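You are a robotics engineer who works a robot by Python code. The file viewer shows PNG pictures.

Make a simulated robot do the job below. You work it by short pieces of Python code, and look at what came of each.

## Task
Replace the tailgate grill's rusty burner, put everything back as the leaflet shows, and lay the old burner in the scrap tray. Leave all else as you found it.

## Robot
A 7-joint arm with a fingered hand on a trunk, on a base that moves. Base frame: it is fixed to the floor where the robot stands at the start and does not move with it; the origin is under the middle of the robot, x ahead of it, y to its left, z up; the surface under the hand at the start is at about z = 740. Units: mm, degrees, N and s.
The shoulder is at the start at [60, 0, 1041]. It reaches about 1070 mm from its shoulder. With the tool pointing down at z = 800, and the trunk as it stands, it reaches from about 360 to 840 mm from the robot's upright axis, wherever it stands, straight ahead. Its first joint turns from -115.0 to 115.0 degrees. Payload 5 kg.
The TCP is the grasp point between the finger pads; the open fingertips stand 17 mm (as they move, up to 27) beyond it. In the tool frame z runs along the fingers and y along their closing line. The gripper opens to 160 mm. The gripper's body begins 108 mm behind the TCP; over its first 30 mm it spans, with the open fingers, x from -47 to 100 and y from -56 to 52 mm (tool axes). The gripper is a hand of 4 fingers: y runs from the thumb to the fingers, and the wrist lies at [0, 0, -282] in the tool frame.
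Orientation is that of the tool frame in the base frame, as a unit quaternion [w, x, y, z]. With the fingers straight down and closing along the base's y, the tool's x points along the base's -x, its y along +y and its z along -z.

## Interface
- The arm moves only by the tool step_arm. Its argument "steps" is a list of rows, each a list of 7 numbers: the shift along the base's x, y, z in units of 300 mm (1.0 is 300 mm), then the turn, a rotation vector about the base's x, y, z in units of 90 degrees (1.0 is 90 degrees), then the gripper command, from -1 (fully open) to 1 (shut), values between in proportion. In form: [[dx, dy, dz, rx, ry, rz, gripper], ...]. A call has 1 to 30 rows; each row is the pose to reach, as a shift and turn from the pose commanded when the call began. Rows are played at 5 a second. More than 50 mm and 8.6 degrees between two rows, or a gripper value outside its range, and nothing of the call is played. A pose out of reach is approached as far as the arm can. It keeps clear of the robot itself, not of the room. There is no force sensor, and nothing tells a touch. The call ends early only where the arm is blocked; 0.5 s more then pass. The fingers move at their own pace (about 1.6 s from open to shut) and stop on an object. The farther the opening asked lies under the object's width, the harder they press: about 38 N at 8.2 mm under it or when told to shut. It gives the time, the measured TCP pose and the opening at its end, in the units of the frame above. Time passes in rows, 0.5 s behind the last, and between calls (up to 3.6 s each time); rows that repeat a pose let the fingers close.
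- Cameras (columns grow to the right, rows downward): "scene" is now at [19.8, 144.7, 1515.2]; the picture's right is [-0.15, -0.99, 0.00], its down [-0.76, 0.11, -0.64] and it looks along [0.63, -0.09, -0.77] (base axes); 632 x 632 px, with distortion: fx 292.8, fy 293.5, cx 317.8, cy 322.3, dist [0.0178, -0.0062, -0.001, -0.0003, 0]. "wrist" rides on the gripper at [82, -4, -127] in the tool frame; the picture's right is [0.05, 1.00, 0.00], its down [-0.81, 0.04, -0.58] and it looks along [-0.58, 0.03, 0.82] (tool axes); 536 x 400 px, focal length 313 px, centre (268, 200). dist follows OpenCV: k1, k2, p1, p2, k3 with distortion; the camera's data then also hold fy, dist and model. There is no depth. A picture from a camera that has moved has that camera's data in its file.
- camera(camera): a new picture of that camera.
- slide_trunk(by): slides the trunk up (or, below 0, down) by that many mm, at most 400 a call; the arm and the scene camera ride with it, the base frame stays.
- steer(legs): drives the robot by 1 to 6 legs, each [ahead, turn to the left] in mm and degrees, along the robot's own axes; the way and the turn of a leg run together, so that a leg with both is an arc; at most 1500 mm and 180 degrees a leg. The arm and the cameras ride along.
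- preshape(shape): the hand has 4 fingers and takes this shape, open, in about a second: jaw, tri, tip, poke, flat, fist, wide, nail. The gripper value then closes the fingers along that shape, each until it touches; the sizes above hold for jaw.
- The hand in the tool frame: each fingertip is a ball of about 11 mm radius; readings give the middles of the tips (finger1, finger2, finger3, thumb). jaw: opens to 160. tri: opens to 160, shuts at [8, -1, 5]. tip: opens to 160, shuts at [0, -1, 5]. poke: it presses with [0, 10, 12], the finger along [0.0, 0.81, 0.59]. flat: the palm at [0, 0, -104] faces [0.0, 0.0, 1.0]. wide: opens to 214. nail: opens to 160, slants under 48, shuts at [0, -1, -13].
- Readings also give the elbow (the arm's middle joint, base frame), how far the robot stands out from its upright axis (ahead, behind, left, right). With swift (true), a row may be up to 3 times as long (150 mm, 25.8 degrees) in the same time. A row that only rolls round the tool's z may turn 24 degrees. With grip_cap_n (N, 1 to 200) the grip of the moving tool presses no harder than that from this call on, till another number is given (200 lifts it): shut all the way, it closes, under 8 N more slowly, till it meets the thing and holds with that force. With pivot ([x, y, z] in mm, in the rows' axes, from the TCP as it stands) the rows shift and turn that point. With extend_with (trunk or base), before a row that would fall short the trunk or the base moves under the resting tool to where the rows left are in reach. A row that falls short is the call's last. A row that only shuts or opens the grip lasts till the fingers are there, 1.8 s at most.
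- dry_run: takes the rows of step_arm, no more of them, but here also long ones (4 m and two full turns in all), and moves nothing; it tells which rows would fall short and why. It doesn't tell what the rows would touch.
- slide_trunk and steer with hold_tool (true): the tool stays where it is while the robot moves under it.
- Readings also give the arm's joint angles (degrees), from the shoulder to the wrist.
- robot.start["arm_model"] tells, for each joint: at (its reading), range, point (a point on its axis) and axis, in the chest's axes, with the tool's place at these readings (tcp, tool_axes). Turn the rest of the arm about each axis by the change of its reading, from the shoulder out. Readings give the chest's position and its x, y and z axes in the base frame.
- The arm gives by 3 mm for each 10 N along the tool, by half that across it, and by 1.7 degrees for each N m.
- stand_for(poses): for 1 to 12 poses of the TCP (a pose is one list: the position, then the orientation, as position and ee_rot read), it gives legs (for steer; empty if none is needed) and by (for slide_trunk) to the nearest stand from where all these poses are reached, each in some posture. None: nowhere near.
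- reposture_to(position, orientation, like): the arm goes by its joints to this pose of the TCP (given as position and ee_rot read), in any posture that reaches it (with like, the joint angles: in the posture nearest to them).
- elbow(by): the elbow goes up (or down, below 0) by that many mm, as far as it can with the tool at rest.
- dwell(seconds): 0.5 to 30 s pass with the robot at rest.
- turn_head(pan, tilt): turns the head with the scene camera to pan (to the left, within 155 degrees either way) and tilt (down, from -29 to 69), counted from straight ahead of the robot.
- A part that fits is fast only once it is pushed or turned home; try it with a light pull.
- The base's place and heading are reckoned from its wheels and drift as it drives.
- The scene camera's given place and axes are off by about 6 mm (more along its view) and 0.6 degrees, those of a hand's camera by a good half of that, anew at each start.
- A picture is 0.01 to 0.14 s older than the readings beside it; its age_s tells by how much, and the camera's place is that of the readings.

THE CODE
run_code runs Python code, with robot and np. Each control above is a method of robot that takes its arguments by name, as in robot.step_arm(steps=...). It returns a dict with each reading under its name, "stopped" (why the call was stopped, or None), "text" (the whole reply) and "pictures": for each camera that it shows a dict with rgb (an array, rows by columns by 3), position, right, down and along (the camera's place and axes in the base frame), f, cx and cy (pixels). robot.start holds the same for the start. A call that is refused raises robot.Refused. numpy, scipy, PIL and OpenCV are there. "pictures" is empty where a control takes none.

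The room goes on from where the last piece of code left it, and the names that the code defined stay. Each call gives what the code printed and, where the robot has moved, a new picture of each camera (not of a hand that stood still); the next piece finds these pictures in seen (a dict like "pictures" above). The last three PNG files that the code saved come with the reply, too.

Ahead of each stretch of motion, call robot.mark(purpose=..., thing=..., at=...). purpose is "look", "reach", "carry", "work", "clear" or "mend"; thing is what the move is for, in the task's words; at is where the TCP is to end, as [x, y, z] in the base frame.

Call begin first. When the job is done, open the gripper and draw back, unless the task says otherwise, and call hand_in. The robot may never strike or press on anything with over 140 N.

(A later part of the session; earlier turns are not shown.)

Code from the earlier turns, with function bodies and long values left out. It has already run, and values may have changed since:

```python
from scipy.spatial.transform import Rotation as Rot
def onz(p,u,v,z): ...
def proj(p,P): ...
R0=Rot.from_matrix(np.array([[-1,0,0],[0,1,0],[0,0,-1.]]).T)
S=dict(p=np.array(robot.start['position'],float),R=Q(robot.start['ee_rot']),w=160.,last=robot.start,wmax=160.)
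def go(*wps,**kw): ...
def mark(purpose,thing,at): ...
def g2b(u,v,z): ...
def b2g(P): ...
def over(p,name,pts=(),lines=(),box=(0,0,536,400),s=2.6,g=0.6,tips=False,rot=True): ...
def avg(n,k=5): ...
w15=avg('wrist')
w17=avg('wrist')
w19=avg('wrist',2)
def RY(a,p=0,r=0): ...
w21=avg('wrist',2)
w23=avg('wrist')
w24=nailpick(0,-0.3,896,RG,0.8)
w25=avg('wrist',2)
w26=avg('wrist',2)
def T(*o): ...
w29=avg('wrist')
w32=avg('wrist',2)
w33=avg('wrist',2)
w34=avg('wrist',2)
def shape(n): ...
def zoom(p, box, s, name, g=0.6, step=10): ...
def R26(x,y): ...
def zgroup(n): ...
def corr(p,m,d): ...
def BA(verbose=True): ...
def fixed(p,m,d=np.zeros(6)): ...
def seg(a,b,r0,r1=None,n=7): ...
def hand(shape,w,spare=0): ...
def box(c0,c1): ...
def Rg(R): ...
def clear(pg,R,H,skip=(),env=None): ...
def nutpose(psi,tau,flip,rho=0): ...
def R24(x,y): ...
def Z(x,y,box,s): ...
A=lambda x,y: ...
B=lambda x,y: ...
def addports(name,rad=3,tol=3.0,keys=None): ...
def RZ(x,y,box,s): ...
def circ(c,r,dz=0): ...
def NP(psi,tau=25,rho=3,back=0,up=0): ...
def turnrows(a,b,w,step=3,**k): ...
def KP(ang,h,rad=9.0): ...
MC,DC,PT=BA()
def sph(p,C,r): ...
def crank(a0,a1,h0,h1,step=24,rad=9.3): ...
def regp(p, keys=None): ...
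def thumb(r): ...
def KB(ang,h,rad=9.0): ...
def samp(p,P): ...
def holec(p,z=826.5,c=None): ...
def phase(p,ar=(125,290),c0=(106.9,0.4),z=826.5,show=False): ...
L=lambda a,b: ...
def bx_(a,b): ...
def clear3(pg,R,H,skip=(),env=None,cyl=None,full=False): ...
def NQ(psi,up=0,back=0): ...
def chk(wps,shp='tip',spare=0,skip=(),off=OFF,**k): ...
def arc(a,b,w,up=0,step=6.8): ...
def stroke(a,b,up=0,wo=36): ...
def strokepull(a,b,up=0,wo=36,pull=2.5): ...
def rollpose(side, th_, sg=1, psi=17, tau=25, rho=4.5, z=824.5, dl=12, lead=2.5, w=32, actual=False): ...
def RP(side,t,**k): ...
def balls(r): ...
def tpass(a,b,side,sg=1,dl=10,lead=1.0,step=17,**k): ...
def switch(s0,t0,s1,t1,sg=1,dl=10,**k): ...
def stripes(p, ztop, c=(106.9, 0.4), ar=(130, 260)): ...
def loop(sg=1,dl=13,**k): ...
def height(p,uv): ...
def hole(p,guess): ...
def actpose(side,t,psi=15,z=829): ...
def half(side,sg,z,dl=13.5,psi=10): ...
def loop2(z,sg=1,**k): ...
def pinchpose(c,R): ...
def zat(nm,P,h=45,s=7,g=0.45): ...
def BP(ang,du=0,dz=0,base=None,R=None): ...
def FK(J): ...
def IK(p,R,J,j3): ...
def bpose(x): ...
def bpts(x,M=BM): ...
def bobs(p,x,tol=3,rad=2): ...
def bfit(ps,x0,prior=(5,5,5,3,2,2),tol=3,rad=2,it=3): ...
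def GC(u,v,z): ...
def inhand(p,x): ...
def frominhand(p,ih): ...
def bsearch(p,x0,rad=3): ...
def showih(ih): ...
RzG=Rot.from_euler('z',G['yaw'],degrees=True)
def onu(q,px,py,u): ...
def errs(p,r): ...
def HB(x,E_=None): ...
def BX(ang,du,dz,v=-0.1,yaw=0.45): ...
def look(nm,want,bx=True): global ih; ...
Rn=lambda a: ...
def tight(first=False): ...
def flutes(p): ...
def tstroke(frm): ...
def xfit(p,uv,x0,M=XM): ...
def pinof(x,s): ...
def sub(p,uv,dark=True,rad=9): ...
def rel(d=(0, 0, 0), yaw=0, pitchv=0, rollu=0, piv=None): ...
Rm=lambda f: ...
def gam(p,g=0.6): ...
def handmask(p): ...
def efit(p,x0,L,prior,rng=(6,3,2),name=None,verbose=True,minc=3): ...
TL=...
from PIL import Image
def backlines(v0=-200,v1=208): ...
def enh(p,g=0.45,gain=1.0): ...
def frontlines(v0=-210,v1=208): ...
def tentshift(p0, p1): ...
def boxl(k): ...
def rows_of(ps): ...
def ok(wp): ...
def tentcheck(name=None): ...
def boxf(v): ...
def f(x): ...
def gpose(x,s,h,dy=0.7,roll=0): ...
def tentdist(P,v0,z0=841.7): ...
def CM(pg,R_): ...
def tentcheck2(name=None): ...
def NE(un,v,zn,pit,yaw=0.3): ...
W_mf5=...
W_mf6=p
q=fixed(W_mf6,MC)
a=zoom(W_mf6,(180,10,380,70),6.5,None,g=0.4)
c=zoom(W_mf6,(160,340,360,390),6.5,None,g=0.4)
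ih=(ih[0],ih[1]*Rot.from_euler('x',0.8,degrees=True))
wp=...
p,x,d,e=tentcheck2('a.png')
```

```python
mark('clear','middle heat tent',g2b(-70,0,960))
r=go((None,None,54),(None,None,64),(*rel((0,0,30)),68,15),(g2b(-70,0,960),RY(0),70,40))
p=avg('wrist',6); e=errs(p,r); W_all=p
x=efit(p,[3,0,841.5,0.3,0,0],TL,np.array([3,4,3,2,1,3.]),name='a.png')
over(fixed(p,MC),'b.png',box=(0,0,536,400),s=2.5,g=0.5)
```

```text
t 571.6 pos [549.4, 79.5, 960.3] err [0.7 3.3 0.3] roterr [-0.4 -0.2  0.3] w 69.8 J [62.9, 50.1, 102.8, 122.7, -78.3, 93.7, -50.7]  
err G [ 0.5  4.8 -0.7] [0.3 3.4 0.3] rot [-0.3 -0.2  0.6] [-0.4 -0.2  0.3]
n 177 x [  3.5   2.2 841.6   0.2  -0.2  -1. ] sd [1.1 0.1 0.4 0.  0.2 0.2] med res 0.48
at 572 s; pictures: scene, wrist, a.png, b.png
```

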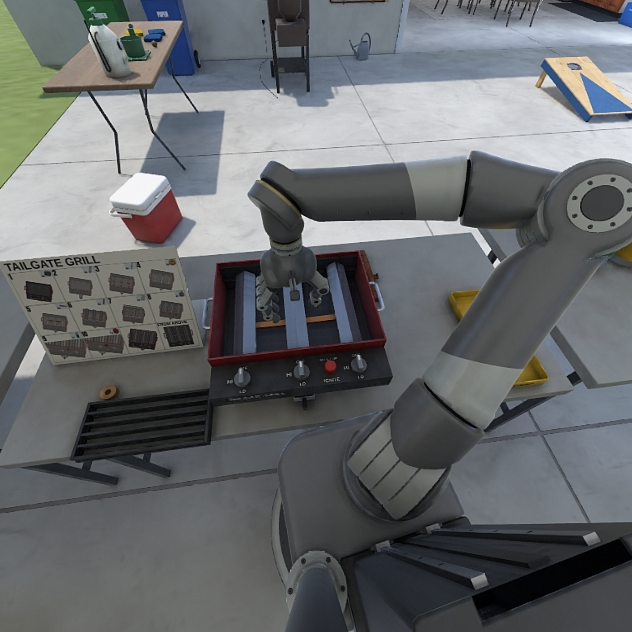

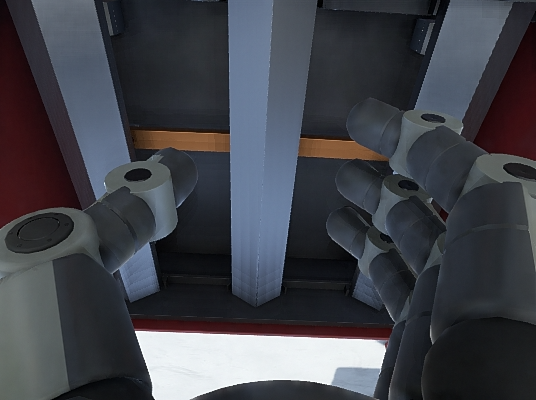

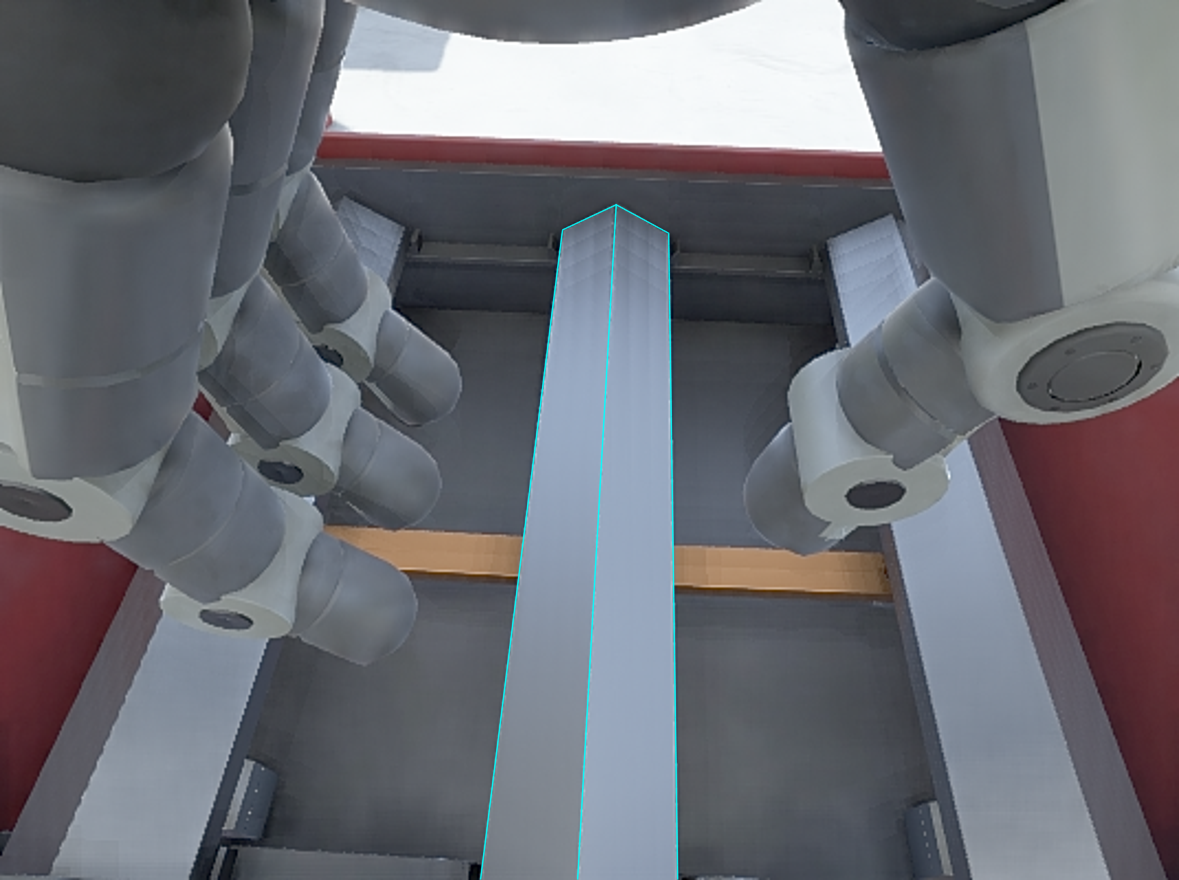

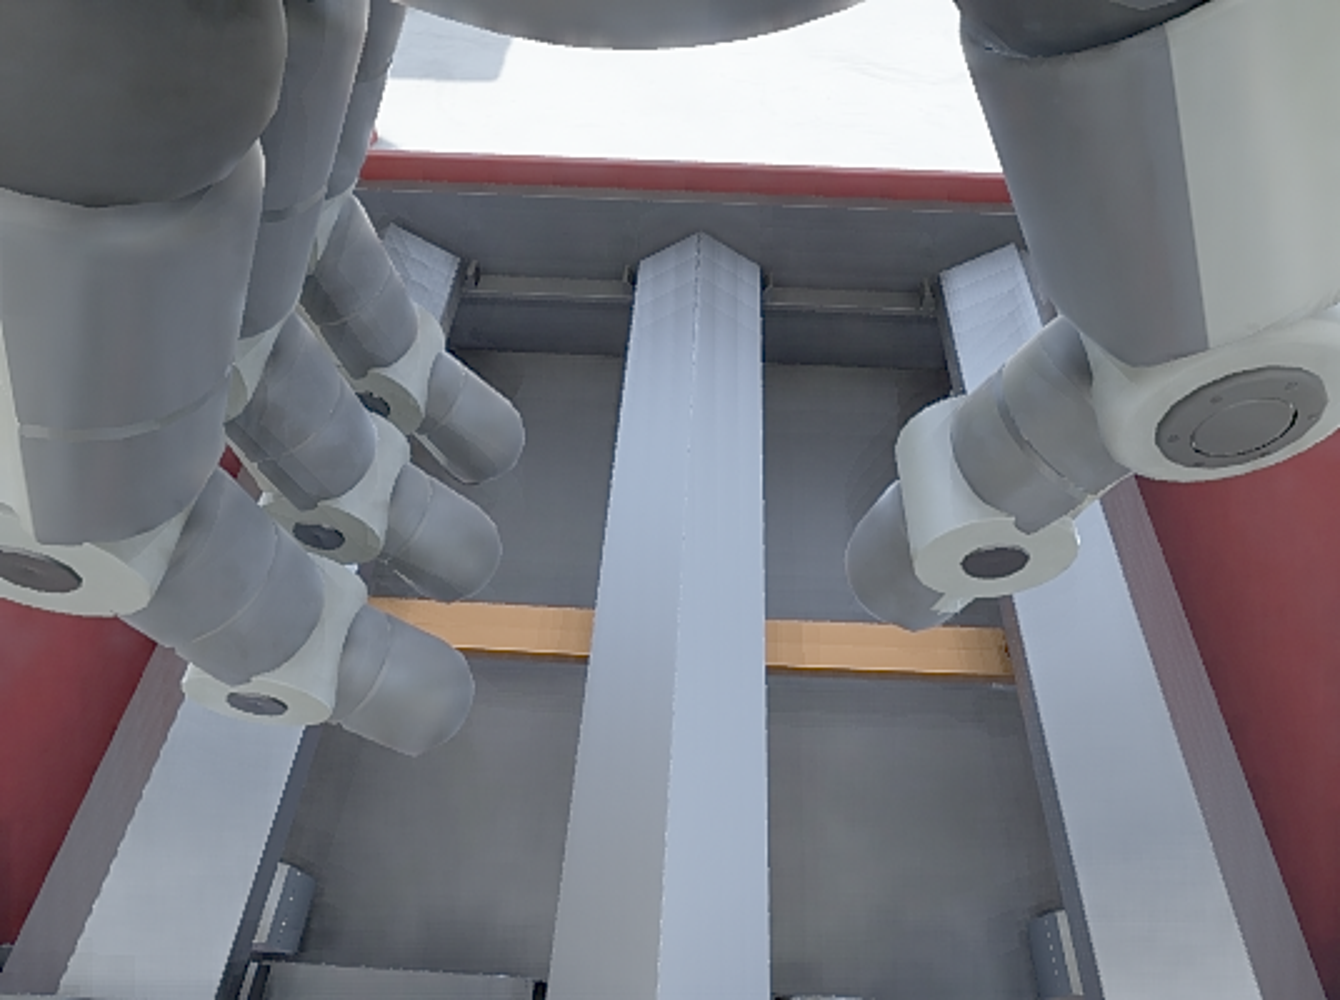

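```python
for k in range(1,35):
    w_=globals().get('w%d'%k)
    try: print(k,b2g(w_['tcp']).round(1),(Rg(w_['R'])*R0.inv()).as_euler('ZYX',degrees=True).round(1), w_.get('w'), np.round(w_['tips'],0).tolist() if 'tips' in w_ else '')
    except Exception as ex: print(k,'?',ex)
over(fixed(w33,MC),'a.png',s=2.4,g=0.45)
over(fixed(w34,MC),'b.png',s=2.4,g=0.45)
```

```text
1 ? 'int' object is not subscriptable
2 ? 'int' object is not subscriptable
3 [-55.  470.1 958.8] [ -0.  -33.2  -0.1] None 
4 [ -79.1    0.2 1017.2] [ 0.4 -0.2 -0. ] 109.3 [[30.0, 65.0, 6.0], [0.0, 65.0, 6.0], [-30.0, 64.0, 6.0], [-0.0, -68.0, 5.0]]
5 [  1.3  -1.8 924.8] [ 0.3  0.1 -0.2] 76.3 [[30.0, 48.0, 6.0], [0.0, 49.0, 6.0], [-30.0, 49.0, 6.0], [0.0, -53.0, 4.0]]
6 [  1.    1.3 907.4] [ 0.4 -0.  -0.3] 79.4 [[30.0, 50.0, 6.0], [0.0, 50.0, 6.0], [-30.0, 50.0, 6.0], [0.0, -53.0, 4.0]]
7 [ -0.5   3.2 929. ] [ 0.3  0.1 -0.1] 65.8 [[30.0, 43.0, 7.0], [1.0, 44.0, 6.0], [-30.0, 44.0, 6.0], [-0.0, -45.0, 4.0]]
8 [  0.6   1.4 906.8] [ 0.3 -0.1 -0.3] 78.8 [[30.0, 49.0, 6.0], [-1.0, 50.0, 6.0], [-30.0, 50.0, 6.0], [0.0, -52.0, 4.0]]
9 [  1.6  -1.2 912.3] [ 0.2 -0.1  3.6] 72.3 [[30.0, 46.0, 6.0], [0.0, 45.0, 7.0], [-30.0, 45.0, 7.0], [-0.0, -50.0, 4.0]]
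10 [ -1.5   0.8 928.1] [ 0.3  0.  -0.1] 37.3 [[30.0, 120.0, -11.0], [0.0, 26.0, -14.0], [-30.0, 124.0, -15.0], [-0.0, -34.0, -13.0]]
11 [  1.1  -0.1 893.4] [ 0.2 -0.1 -0.2] 31.8 [[30.0, 124.0, -15.0], [-1.0, 28.0, -12.0], [-30.0, 124.0, -15.0], [-0.0, -28.0, -16.0]]
12 [  2.2   3.1 893.9] [ 0.3 -0.1  0.8] 24.7 [[30.0, 119.0, -11.0], [1.0, 23.0, -11.0], [-30.0, 120.0, -10.0], [-0.0, -26.0, -14.0]]
13 [  1.8   1.3 912.1] [ 0.3 -0.  -0.1] 1.3 [[30.0, 124.0, -13.0], [0.0, 10.0, -12.0], [-30.0, 123.0, -14.0], [-0.0, -16.0, -14.0]]
14 [  1.   -0.1 894. ] [ 0.3 -0.1  0.7] 22.7 [[30.0, 118.0, -9.0], [0.0, 18.0, -14.0], [-30.0, 121.0, -11.0], [-0.0, -25.0, -15.0]]
15 [ -0.4 137.9 903.6] [ 0.2  0.1 -0.2] 39.8 [[30.0, 126.0, -15.0], [1.0, 31.0, -12.0], [-30.0, 122.0, -13.0], [-0.0, -34.0, -14.0]]
16 [ -0.6 141.2 893.2] [ 0.3 -0.1 -0.1] 26.6 [[30.0, 106.0, -1.0], [0.0, 21.0, -13.0], [-30.0, 107.0, -0.0], [-0.0, -25.0, -13.0]]
17 [ -0.4 142.1 893. ] [ 0.3 -0.1 -0.2] 24.7 [[30.0, 115.0, -6.0], [-0.0, 22.0, -12.0], [-30.0, 120.0, -10.0], [-0.0, -25.0, -13.0]]
18 [ -0.4 142.3 895.9] [ 0.3  0.1 -0.2] 20.3 [[29.0, 109.0, -2.0], [0.0, 22.0, -10.0], [-30.0, 108.0, -3.0], [-0.0, -25.0, -13.0]]
19 [ -0.7 140.5 918.9] [ 0.2  0.1 -0.1] 17.7 [[30.0, 100.0, 3.0], [0.0, 22.0, -10.0], [-30.0, 99.0, 2.0], [0.0, -25.0, -12.0]]
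20 [-246.1  395.   809.3] [90.2  0.  -0.1] 16.8 [[30.0, 94.0, 4.0], [0.0, 24.0, -10.0], [-30.0, 96.0, 4.0], [-0.0, -25.0, -13.0]]
21 [-242.9  394.9  749.9] [90.2 -0.2 -0.3] 16.8 [[30.0, 94.0, 4.0], [0.0, 23.0, -10.0], [-30.0, 96.0, 4.0], [-0.0, -25.0, -13.0]]
22 [-60.6  91.1 951. ] [ 0.3  0.2 -0.2] 39.0 [[30.0, 124.0, -14.0], [-2.0, 32.0, -11.0], [-30.0, 124.0, -15.0], [-0.0, -32.0, -14.0]]
23 [  0.3  -0.1 906.1] [ 0.4  0.1 -0.4] 39.0 [[30.0, 124.0, -14.0], [-2.0, 32.0, -11.0], [-30.0, 124.0, -15.0], [-0.0, -32.0, -14.0]]
24 [  0.    0.7 893.8] [ 0.3  0.1 -0.4] 25.7 [[30.0, 108.0, -3.0], [-1.0, 22.0, -12.0], [-30.0, 112.0, -4.0], [0.0, -26.0, -14.0]]
25 [  0.2   3.5 918.1] [ 0.4  0.3 -0.3] 18.8 [[30.0, 95.0, 4.0], [-0.0, 21.0, -11.0], [-30.0, 98.0, 4.0], [-0.0, -26.0, -12.0]]
26 [-239.6  397.9  756.8] [90.1  0.1 -0.3] 18.1 [[30.0, 95.0, 4.0], [0.0, 23.0, -10.0], [-30.0, 98.0, 4.0], [0.0, -26.0, -13.0]]
27 [-90.6 152.6 938.5] [0.2 0.2 0.2] 39.1 [[31.0, 124.0, -15.0], [0.0, 31.0, -11.0], [-30.0, 125.0, -16.0], [-0.0, -33.0, -14.0]]
28 [-61.8   2.3 950.2] [0.4 0.1 0. ] 39.1 [[31.0, 124.0, -15.0], [0.0, 31.0, -11.0], [-30.0, 125.0, -16.0], [-0.0, -33.0, -14.0]]
29 [   0.1 -138.2  903.2] [ 0.3  0.2 -0.3] 39.1 [[31.0, 124.0, -15.0], [0.0, 31.0, -11.0], [-30.0, 125.0, -16.0], [-0.0, -33.0, -14.0]]
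30 [  -2.  -139.7  893.4] [ 0.2  0.  -0.4] 29.2 [[30.0, 125.0, -15.0], [-0.0, 24.0, -12.0], [-30.0, 124.0, -14.0], [-1.0, -26.0, -16.0]]
31 [  -0.5 -137.4  894. ] [ 0.4  0.  -0.6] 36.4 [[30.0, 125.0, -15.0], [1.0, 26.0, -12.0], [-30.0, 122.0, -13.0], [-0.0, -32.0, -15.0]]
32 [   0.5 -138.9  892.9] [ 0.3  0.  -1. ] 26.4 [[30.0, 121.0, -13.0], [0.0, 22.0, -14.0], [-30.0, 115.0, -6.0], [0.0, -28.0, -14.0]]
33 [  -0.3 -137.4  919.3] [ 0.4  0.1 -0.3] 17.8 [[30.0, 95.0, 5.0], [-0.0, 20.0, -11.0], [-31.0, 95.0, 4.0], [0.0, -26.0, -13.0]]
34 [-241.5  396.4  768.2] [90.  -0.2 -0.3] 17.5 [[30.0, 95.0, 5.0], [0.0, 22.0, -9.0], [-30.0, 94.0, 5.0], [0.0, -26.0, -13.0]]
at 572 s; pictures: a.png, b.png
```

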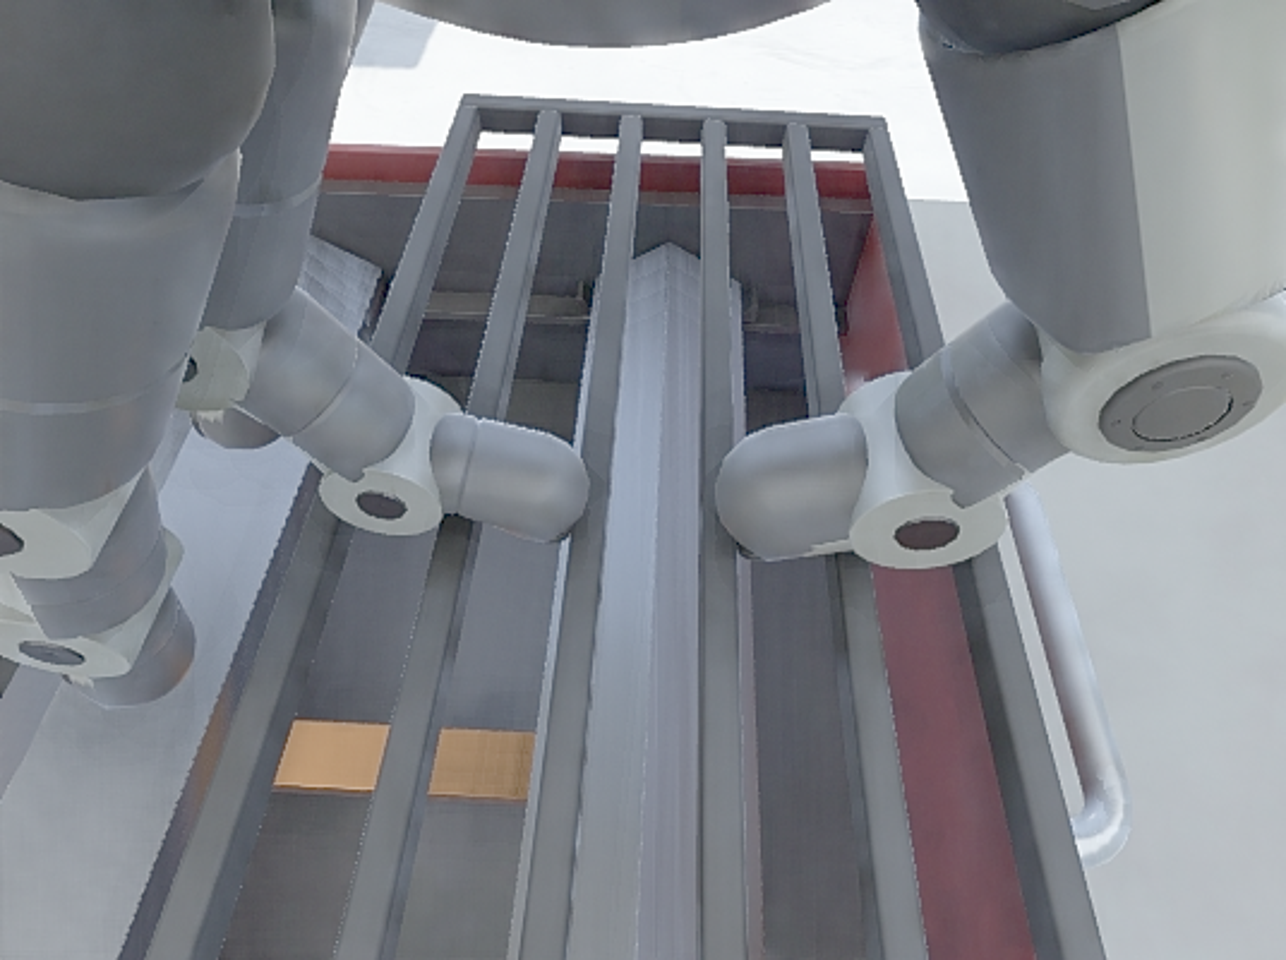

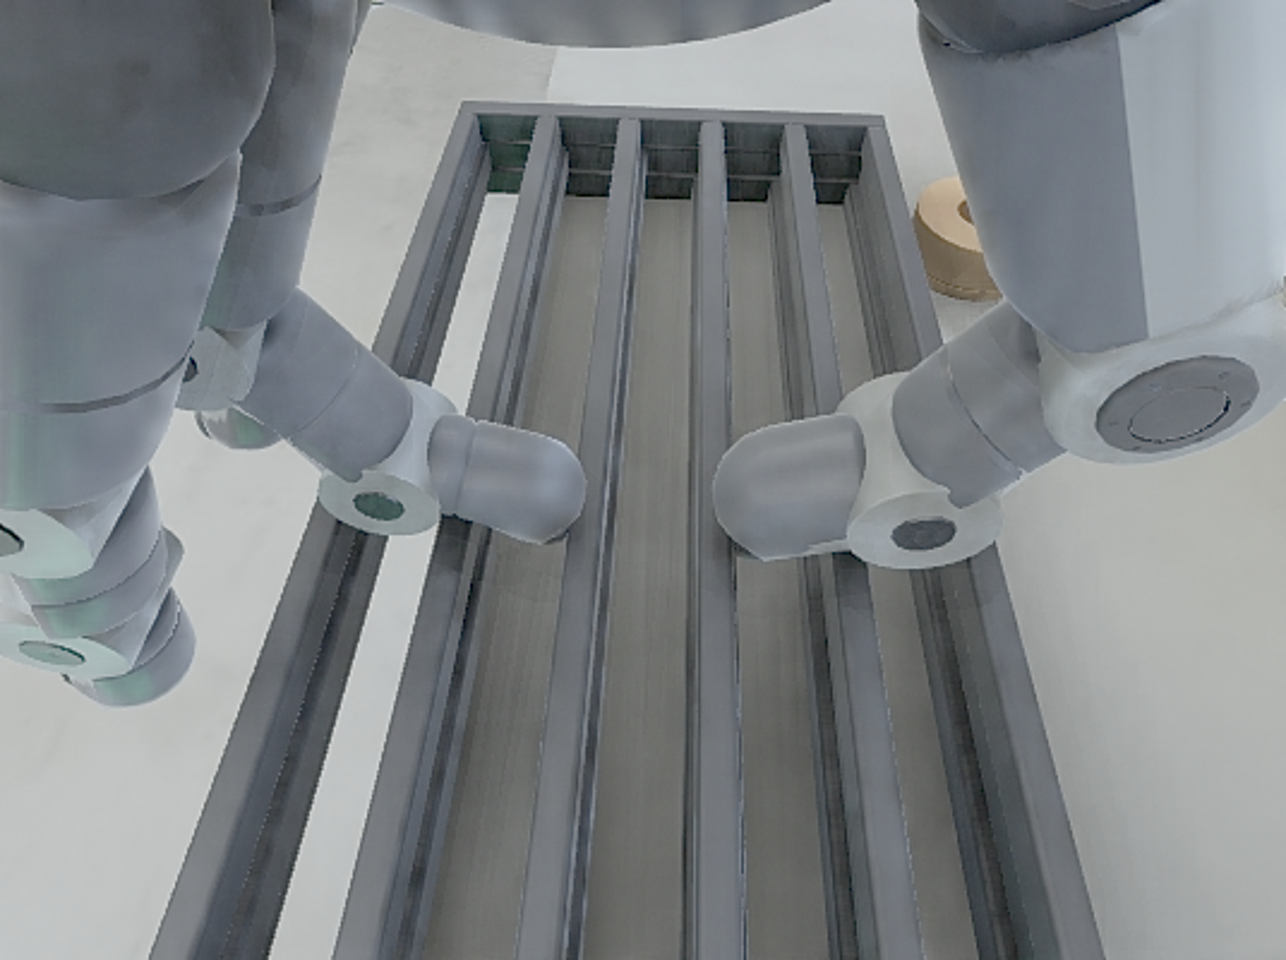

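```python
GL=[((-140,s_*y,0),(144,s_*y,0)) for y in (16.3,41.9,67.5) for s_ in (1,-1)]+[((153,-67,0),(153,67,0))]*3
GP=np.array([4,3,3,2,1,1.5])
for nm,w_,x0 in [('w15',w15,[1,139.3,896,0.3,0,0]),('w23',w23,[1,-0.7,896,0.3,0,0]),('w29',w29,[1,-141,896,0.3,0,0]),('w32',w32,[1,-141,896,0.3,0,0]),('w17',w17,[1,139.3,896,0.3,0,0]),('w24',w24,[1,-0.7,896,0.3,0,0])]:
    x=efit(w_,x0,GL,GP,rng=(5,3,2),name='a.png' if nm=='w29' else None); print(nm,end=' '); showih(inhand(w_,x))
for nm,w_,yw in [('w19',w19,0),('w25',w25,0),('w33',w33,0),('w21',w21,90),('w26',w26,90),('w34',w34,90)]:
    t=b2g(w_['tcp']); x0=[t[0]+(2 if yw else 1),t[1]+(1 if yw else -2),t[2]+1.5,yw+0.3,0,0]
    x=efit(w_,x0,GL,np.array([4,3,3,2,3,3]),rng=(8,4,2),name='b.png' if nm=='w34' else None); print(nm,end=' '); showih(inhand(w_,x))
```

```text
n 303 x [  0.8 139.3 896.8   0.3   0.   -0.3] sd [0.3 0.  0.1 0.  0.1 0.1] med res 0.49
w15 in hand [-1.2  1.4  6.8] [179.9   0.1 179.9]
n 300 x [  2.4  -0.6 897.8   0.4  -0.1  -0.2] sd [0.3 0.  0.1 0.  0.1 0.1] med res 0.46
w23 in hand [-2.  -0.5  8.2] [ 180.     0.2 -179.8]
n 300 x [   1.1 -140.7  897.     0.4   -0.    -0.1] sd [0.3 0.  0.1 0.  0.1 0.1] med res 0.49
w29 in hand [-1.  -2.5  6.1] [ 179.9    0.2 -179.8]
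n 282 x [   0.6 -142.   897.3    0.3   -0.3   -0.2] sd [0.4 0.  0.1 0.  0.1 0.1] med res 0.57
w32 in hand [-0.1 -3.1 -4.3] [ 180.     0.3 -179.2]
n 289 x [  1.8 140.7 896.6   0.4   0.   -0.2] sd [0.3 0.  0.1 0.  0.1 0.1] med res 0.47
w17 in hand [-2.2 -1.4 -3.6] [ 179.9   -0.1 -179.9]
n 288 x [  1.5  -0.8 897.5   0.4  -0.   -0.1] sd [0.3 0.  0.1 0.  0.1 0.1] med res 0.52
w24 in hand [-1.5 -1.6 -3.7] [ 179.9    0.2 -179.8]
n 283 x [  1.  139.7 919.3   0.3   1.7  -0.1] sd [0.3 0.  0.1 0.  0.1 0.1] med res 0.45
w19 in hand [-1.7 -0.9 -0.4] [ 179.9   -1.6 -180. ]
n 283 x [  1.    0.9 919.7   0.5   0.3   2.4] sd [0.3 0.  0.1 0.  0.1 0.1] med res 0.51
w25 in hand [-0.8 -2.6 -1.6] [ 179.9   -0.1 -177.3]
n 284 x [   1.7 -140.1  921.     0.5    0.3    1.2] sd [0.3 0.  0.1 0.  0.1 0.1] med res 0.47
w33 in hand [-2.  -2.7 -1.7] [ 179.9   -0.2 -178.5]
n 285 x [-242.3  397.5  749.6   90.3    0.1   -0.3] sd [0.  0.3 0.1 0.  0.1 0.1] med res 0.48
w21 in hand [-2.6 -0.6  0.3] [180.   -0.3 180. ]
n 259 x [-238.5  400.4  758.6   89.9    0.6   -0.6] sd [0.  0.3 0.1 0.  0.1 0.1] med res 0.56
w26 in hand [-2.5 -1.1 -1.8] [-179.9   -0.6  179.7]
n 285 x [-239.4  398.8  769.2   90.1    0.1   -0.1] sd [0.  0.3 0.1 0.  0.1 0.1] med res 0.5
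w34 in hand [-2.3 -2.1 -1. ] [ 179.9   -0.4 -179.7]
at 572 s; pictures: a.png, b.png
```

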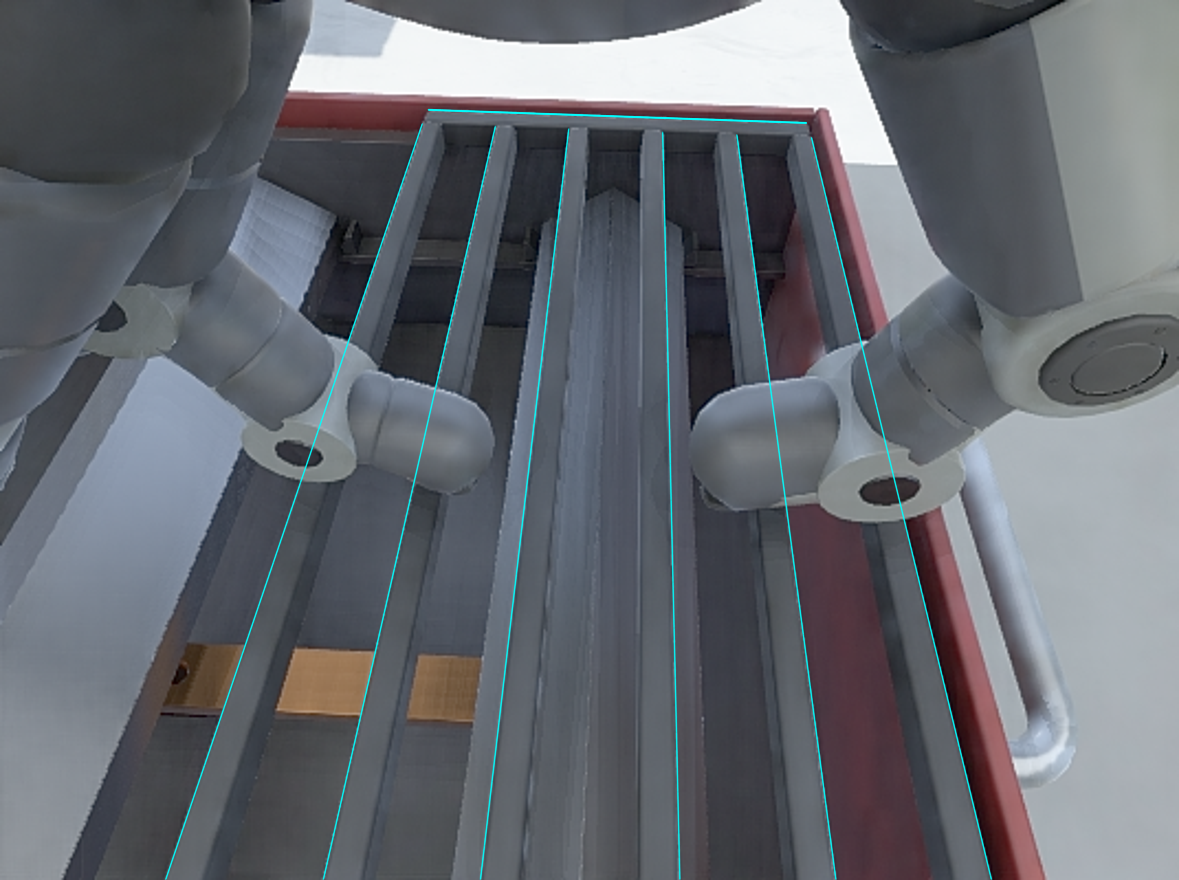

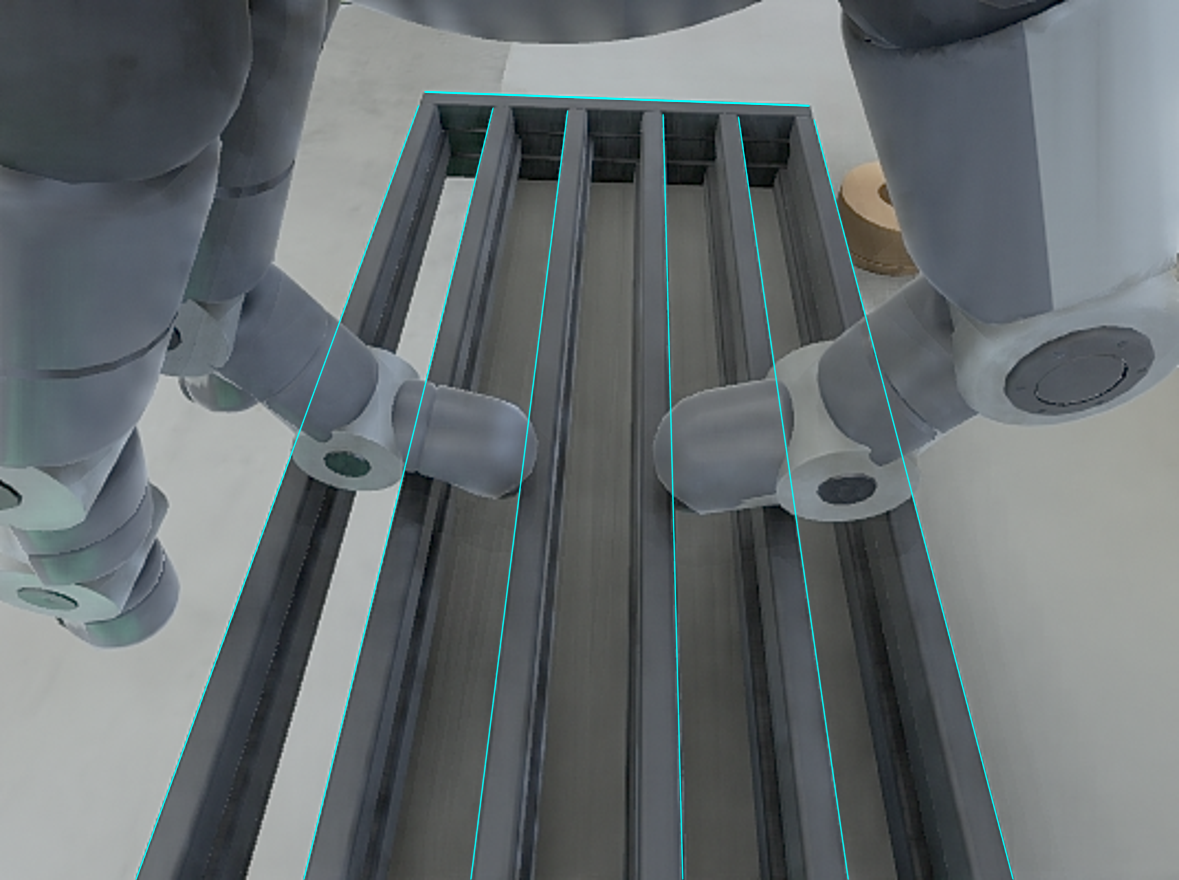

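```python
E=np.array([1.5,1.5,0.5]); RE=np.array([-0.2,0.0,0.3])
def GH(x,ihp,roll=0):
    # hand command that has the grate at ihp in the tool frame
    c,Rb=bpose(x); Rt=Rb*Rot.from_euler('x',roll,degrees=True)*R0
    return g2b(*(c-Rt.apply(ihp)-E)),Rot.from_rotvec(np.radians(-RE))*RzG*Rt
XG=[-239.4,398.8,769.5,90.1,0,0]
wp=[(g2b(-130,165,955),RY(28),90,45),(g2b(-215,320,915),RY(68),50,45),(*GH(XG,[-0.5,-1.8,60]),40,45),(*GH(XG,[-0.5,-1.8,14]),40,25)]
if ok(wp):
    mark('reach','right grate',g2b(-241,398,766))
    shape('nail')
    r=go(*wp,grip_cap_n=200)
    p=avg('wrist',5); e=errs(p,r); print(r['fingertips'],b2g(p['tcp'])); W_g0=p
    x=efit(p,XG,GL,GP,rng=(6,3,2),name='a.png'); showih(inhand(p,x))
```

```text
every row is in reach
t 572.5 pos [549.3, 79.9, 960.7] err [0.6 3.7 0.7] roterr [-0.5 -0.3  0.3] w 159.5 J [62.8, 50.0, 102.7, 122.6, -78.3, 93.8, -50.7]  
t 575.8 pos [430.8, 493.2, 782.3] err [ 1.5  1.1 -0.7] roterr [-0.2 -0.3 -0.2] w 35.8 J [-14.2, 65.9, 72.2, 100.0, -92.1, 82.8, -89.6]  
err G [ 0.9 -0.1 -0.5] [ 1.4  1.3 -0.7] rot [-0.2 -0.3  0.1] [-0.2 -0.3 -0.2]
[[30.0, 123.2, -13.1], [-0.1, 24.7, -13.0], [-29.7, 122.2, -12.6], [0.3, -32.7, -14.5]] [-241.8  396.7  782.5]
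n 297 x [-239.8  397.5  768.8   90.1    0.1    0. ] sd [0.  0.3 0.1 0.  0.1 0.1] med res 0.46
in hand [-0.8 -1.9 13.8] [ 179.8   -0.1 -179.7]
at 576 s; pictures: scene, wrist, a.png
```

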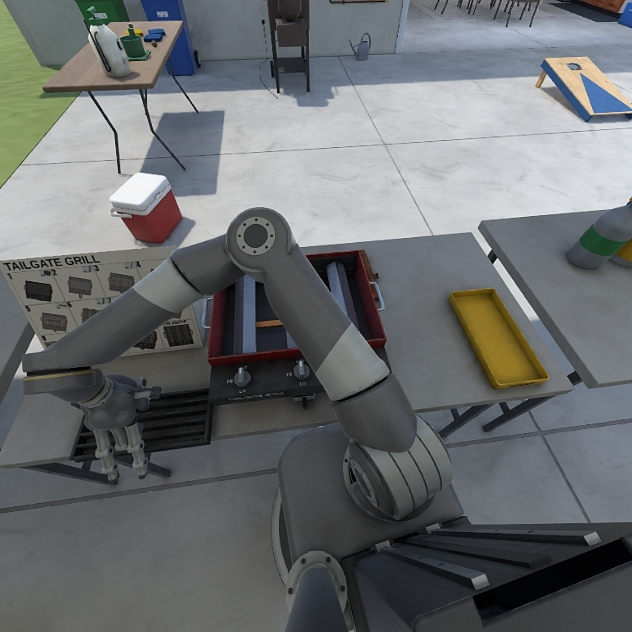

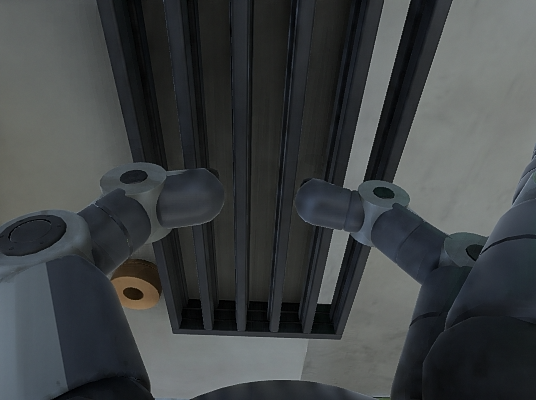

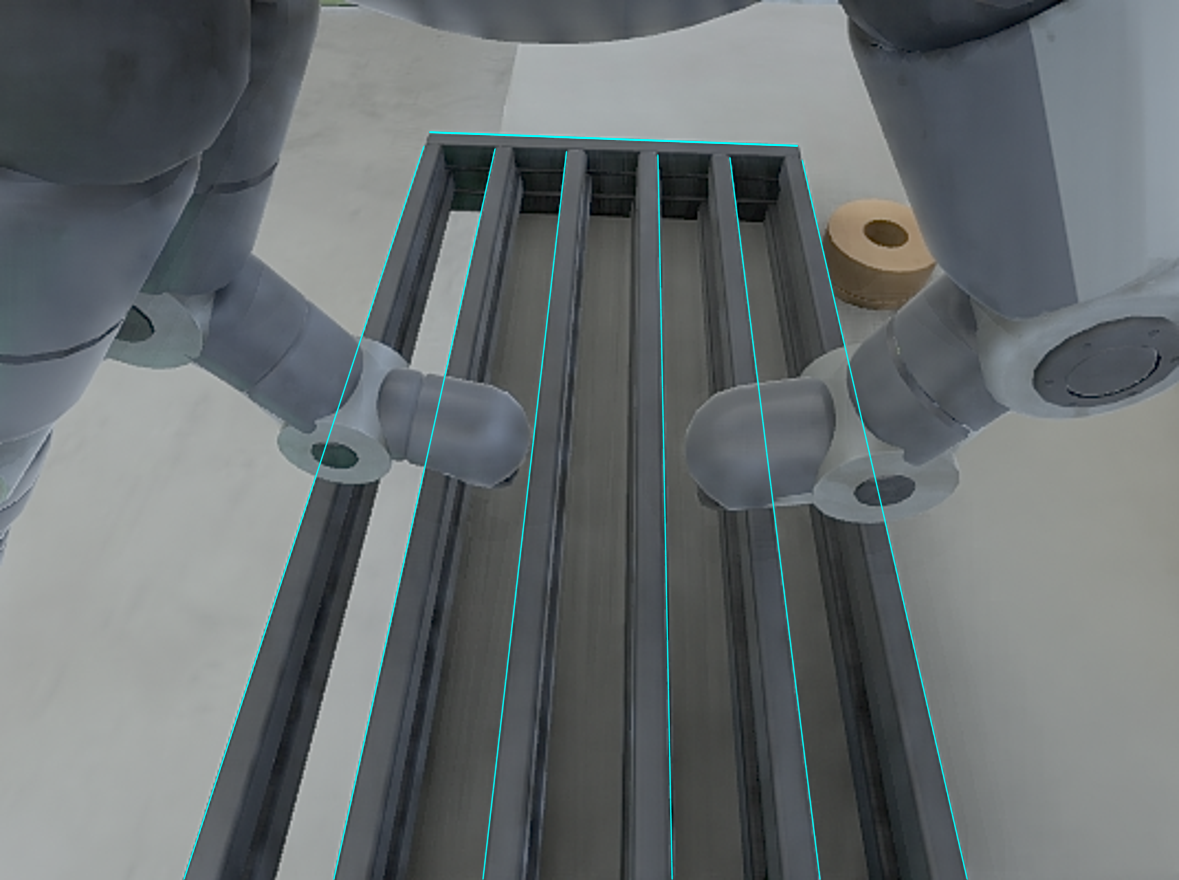

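```python
def sync(p):
    global E,RE
    E=b2g(p['tcp'])-b2g(S['p']); RE=np.degrees((p['R']*S['R'].inv()).as_rotvec())
sync(p); XG=x.copy(); XG[4:]=0
r=go((*GH(XG,[-0.6,-2.6,2],-0.7),40,6),(*GH(XG,[-0.6,-2.6,-4.8],-0.7),40,3.5),(None,None,31),(None,None,26))
p=avg('wrist',4); e=errs(p,r); print(r['fingertips'],b2g(p['tcp'])); W_g1=p
x=efit(p,XG,GL,GP,rng=(6,3,2)); showih(inhand(p,x))
def cmp(pa,pb,name):
    bx=(170,140,370,250); a=[np.array(Image.fromarray((np.clip(q_['rgb']/255,0,1)**0.45*255).astype(np.uint8)).crop(bx).resize((1200,660),Image.BICUBIC))[::-1,::-1] for q_ in (pa,pb)]
    Image.fromarray(np.vstack(a)).save(name)
cmp(p,w32,'a.png')
```

```text
t 578.7 pos [430.6, 494.8, 767.1] err [1.9 2.5 2.7] roterr [ 0.1 -0.1  0.2] w 26.0 J [-14.8, 67.1, 70.9, 99.8, -92.7, 81.3, -89.1]  
err G [0.4 2.2 2.4] [1.5 2.7 2.7] rot [-0.   0.   0.3] [ 0.1 -0.1  0.2]
[[29.7, 123.5, -13.6], [0.1, 22.4, -13.2], [-30.4, 125.3, -14.2], [-0.5, -26.0, -14.4]] [-242.9  399.2  766.8]
n 290 x [-240.2  419.2  764.6   90.     2.8   -0.3] sd [0.  0.4 0.1 0.  0.1 0.1] med res 0.71
in hand [-20.   -2.8   2.3] [-179.6   -3.  -180. ]
at 579 s; pictures: scene, wrist, a.png
```

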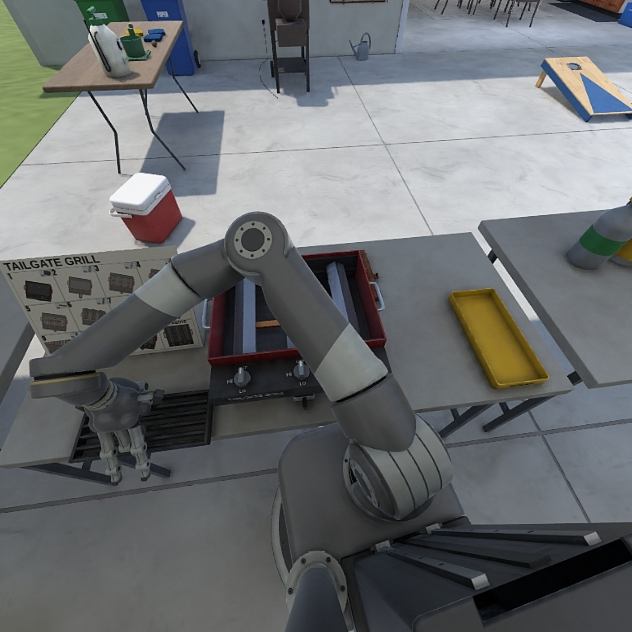

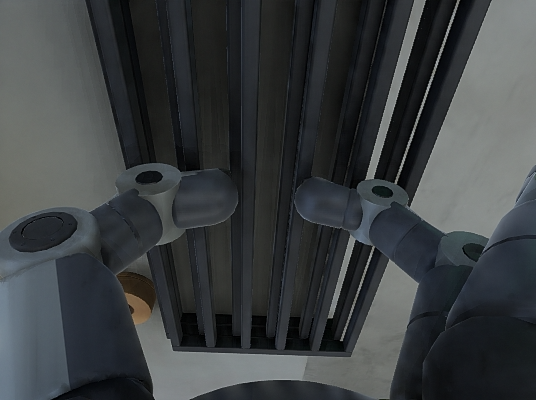

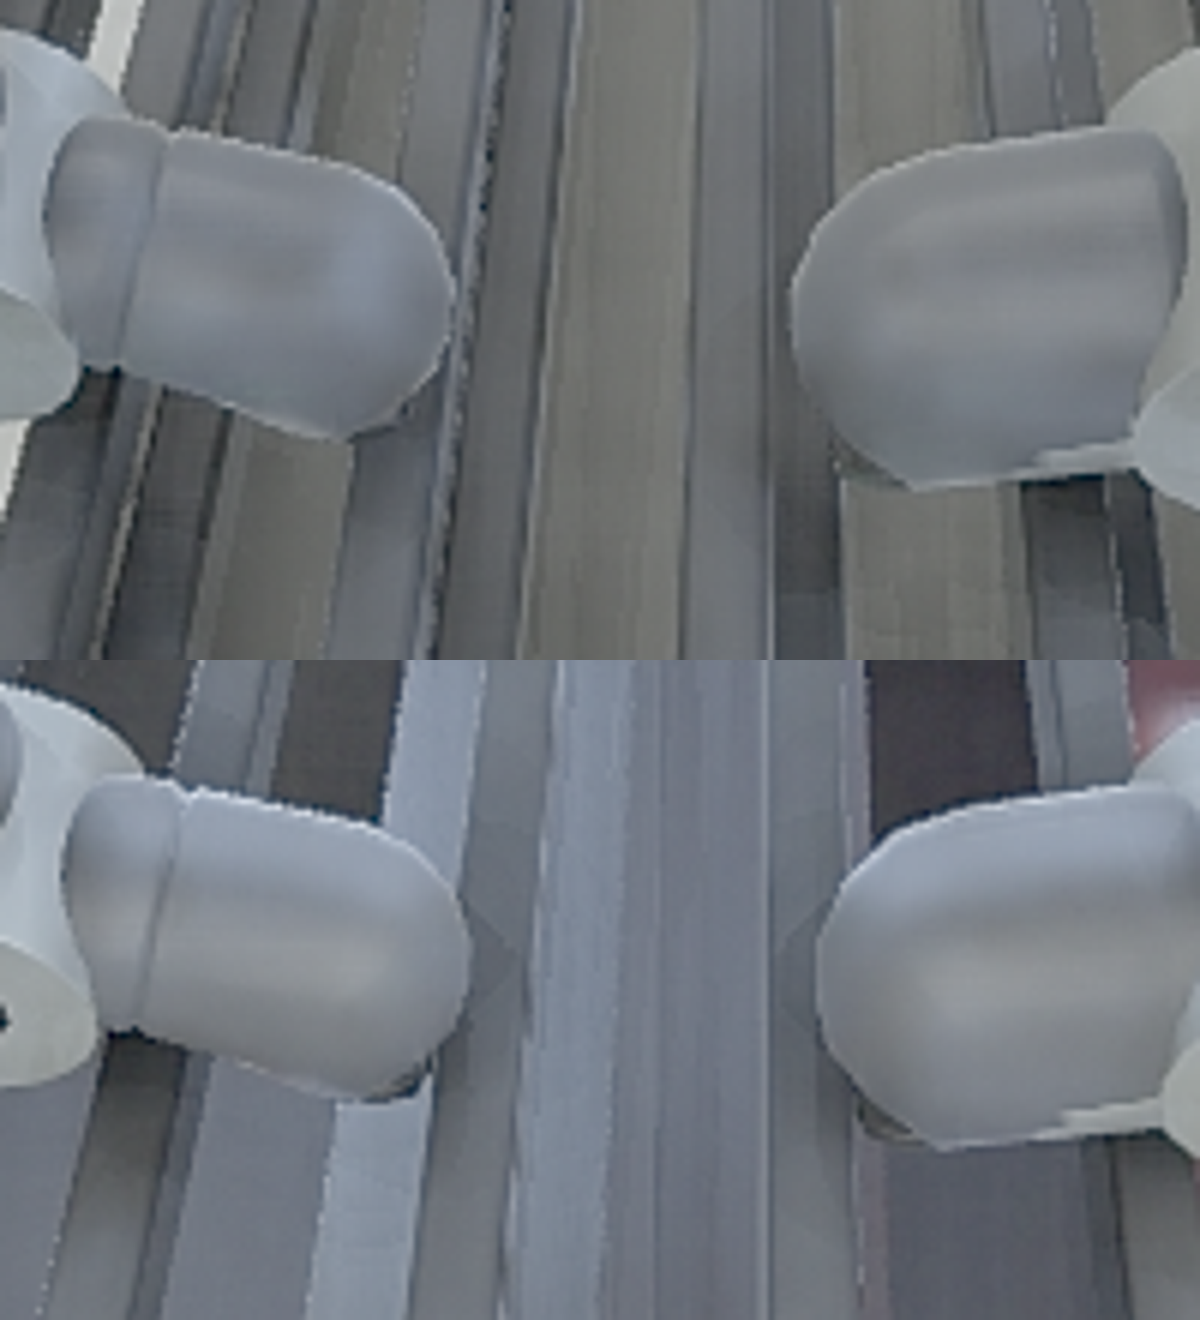

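```python
x=efit(W_g1,[-247,398,768.8,90.1,0,0],GL,np.array([4,3,3,2,0.5,1.5]),rng=(4,2,2),name='a.png'); showih(inhand(W_g1,x)); XG1=x
over(fixed(W_g1,MC),'b.png',s=2.4,g=0.4)
s=avg('scene',8); zoom(s,(50,370,230,490),7,'c.png',g=0.45)
```

```text
n 284 x [-246.   398.   768.7   90.3    0.1   -0.2] sd [0.  0.3 0.1 0.  0.1 0.1] med res 0.47
in hand [ 1.1  3.1 -1.9] [-180.    -0.3 -179.8]
at 579 s; pictures: a.png, b.png, c.png
```

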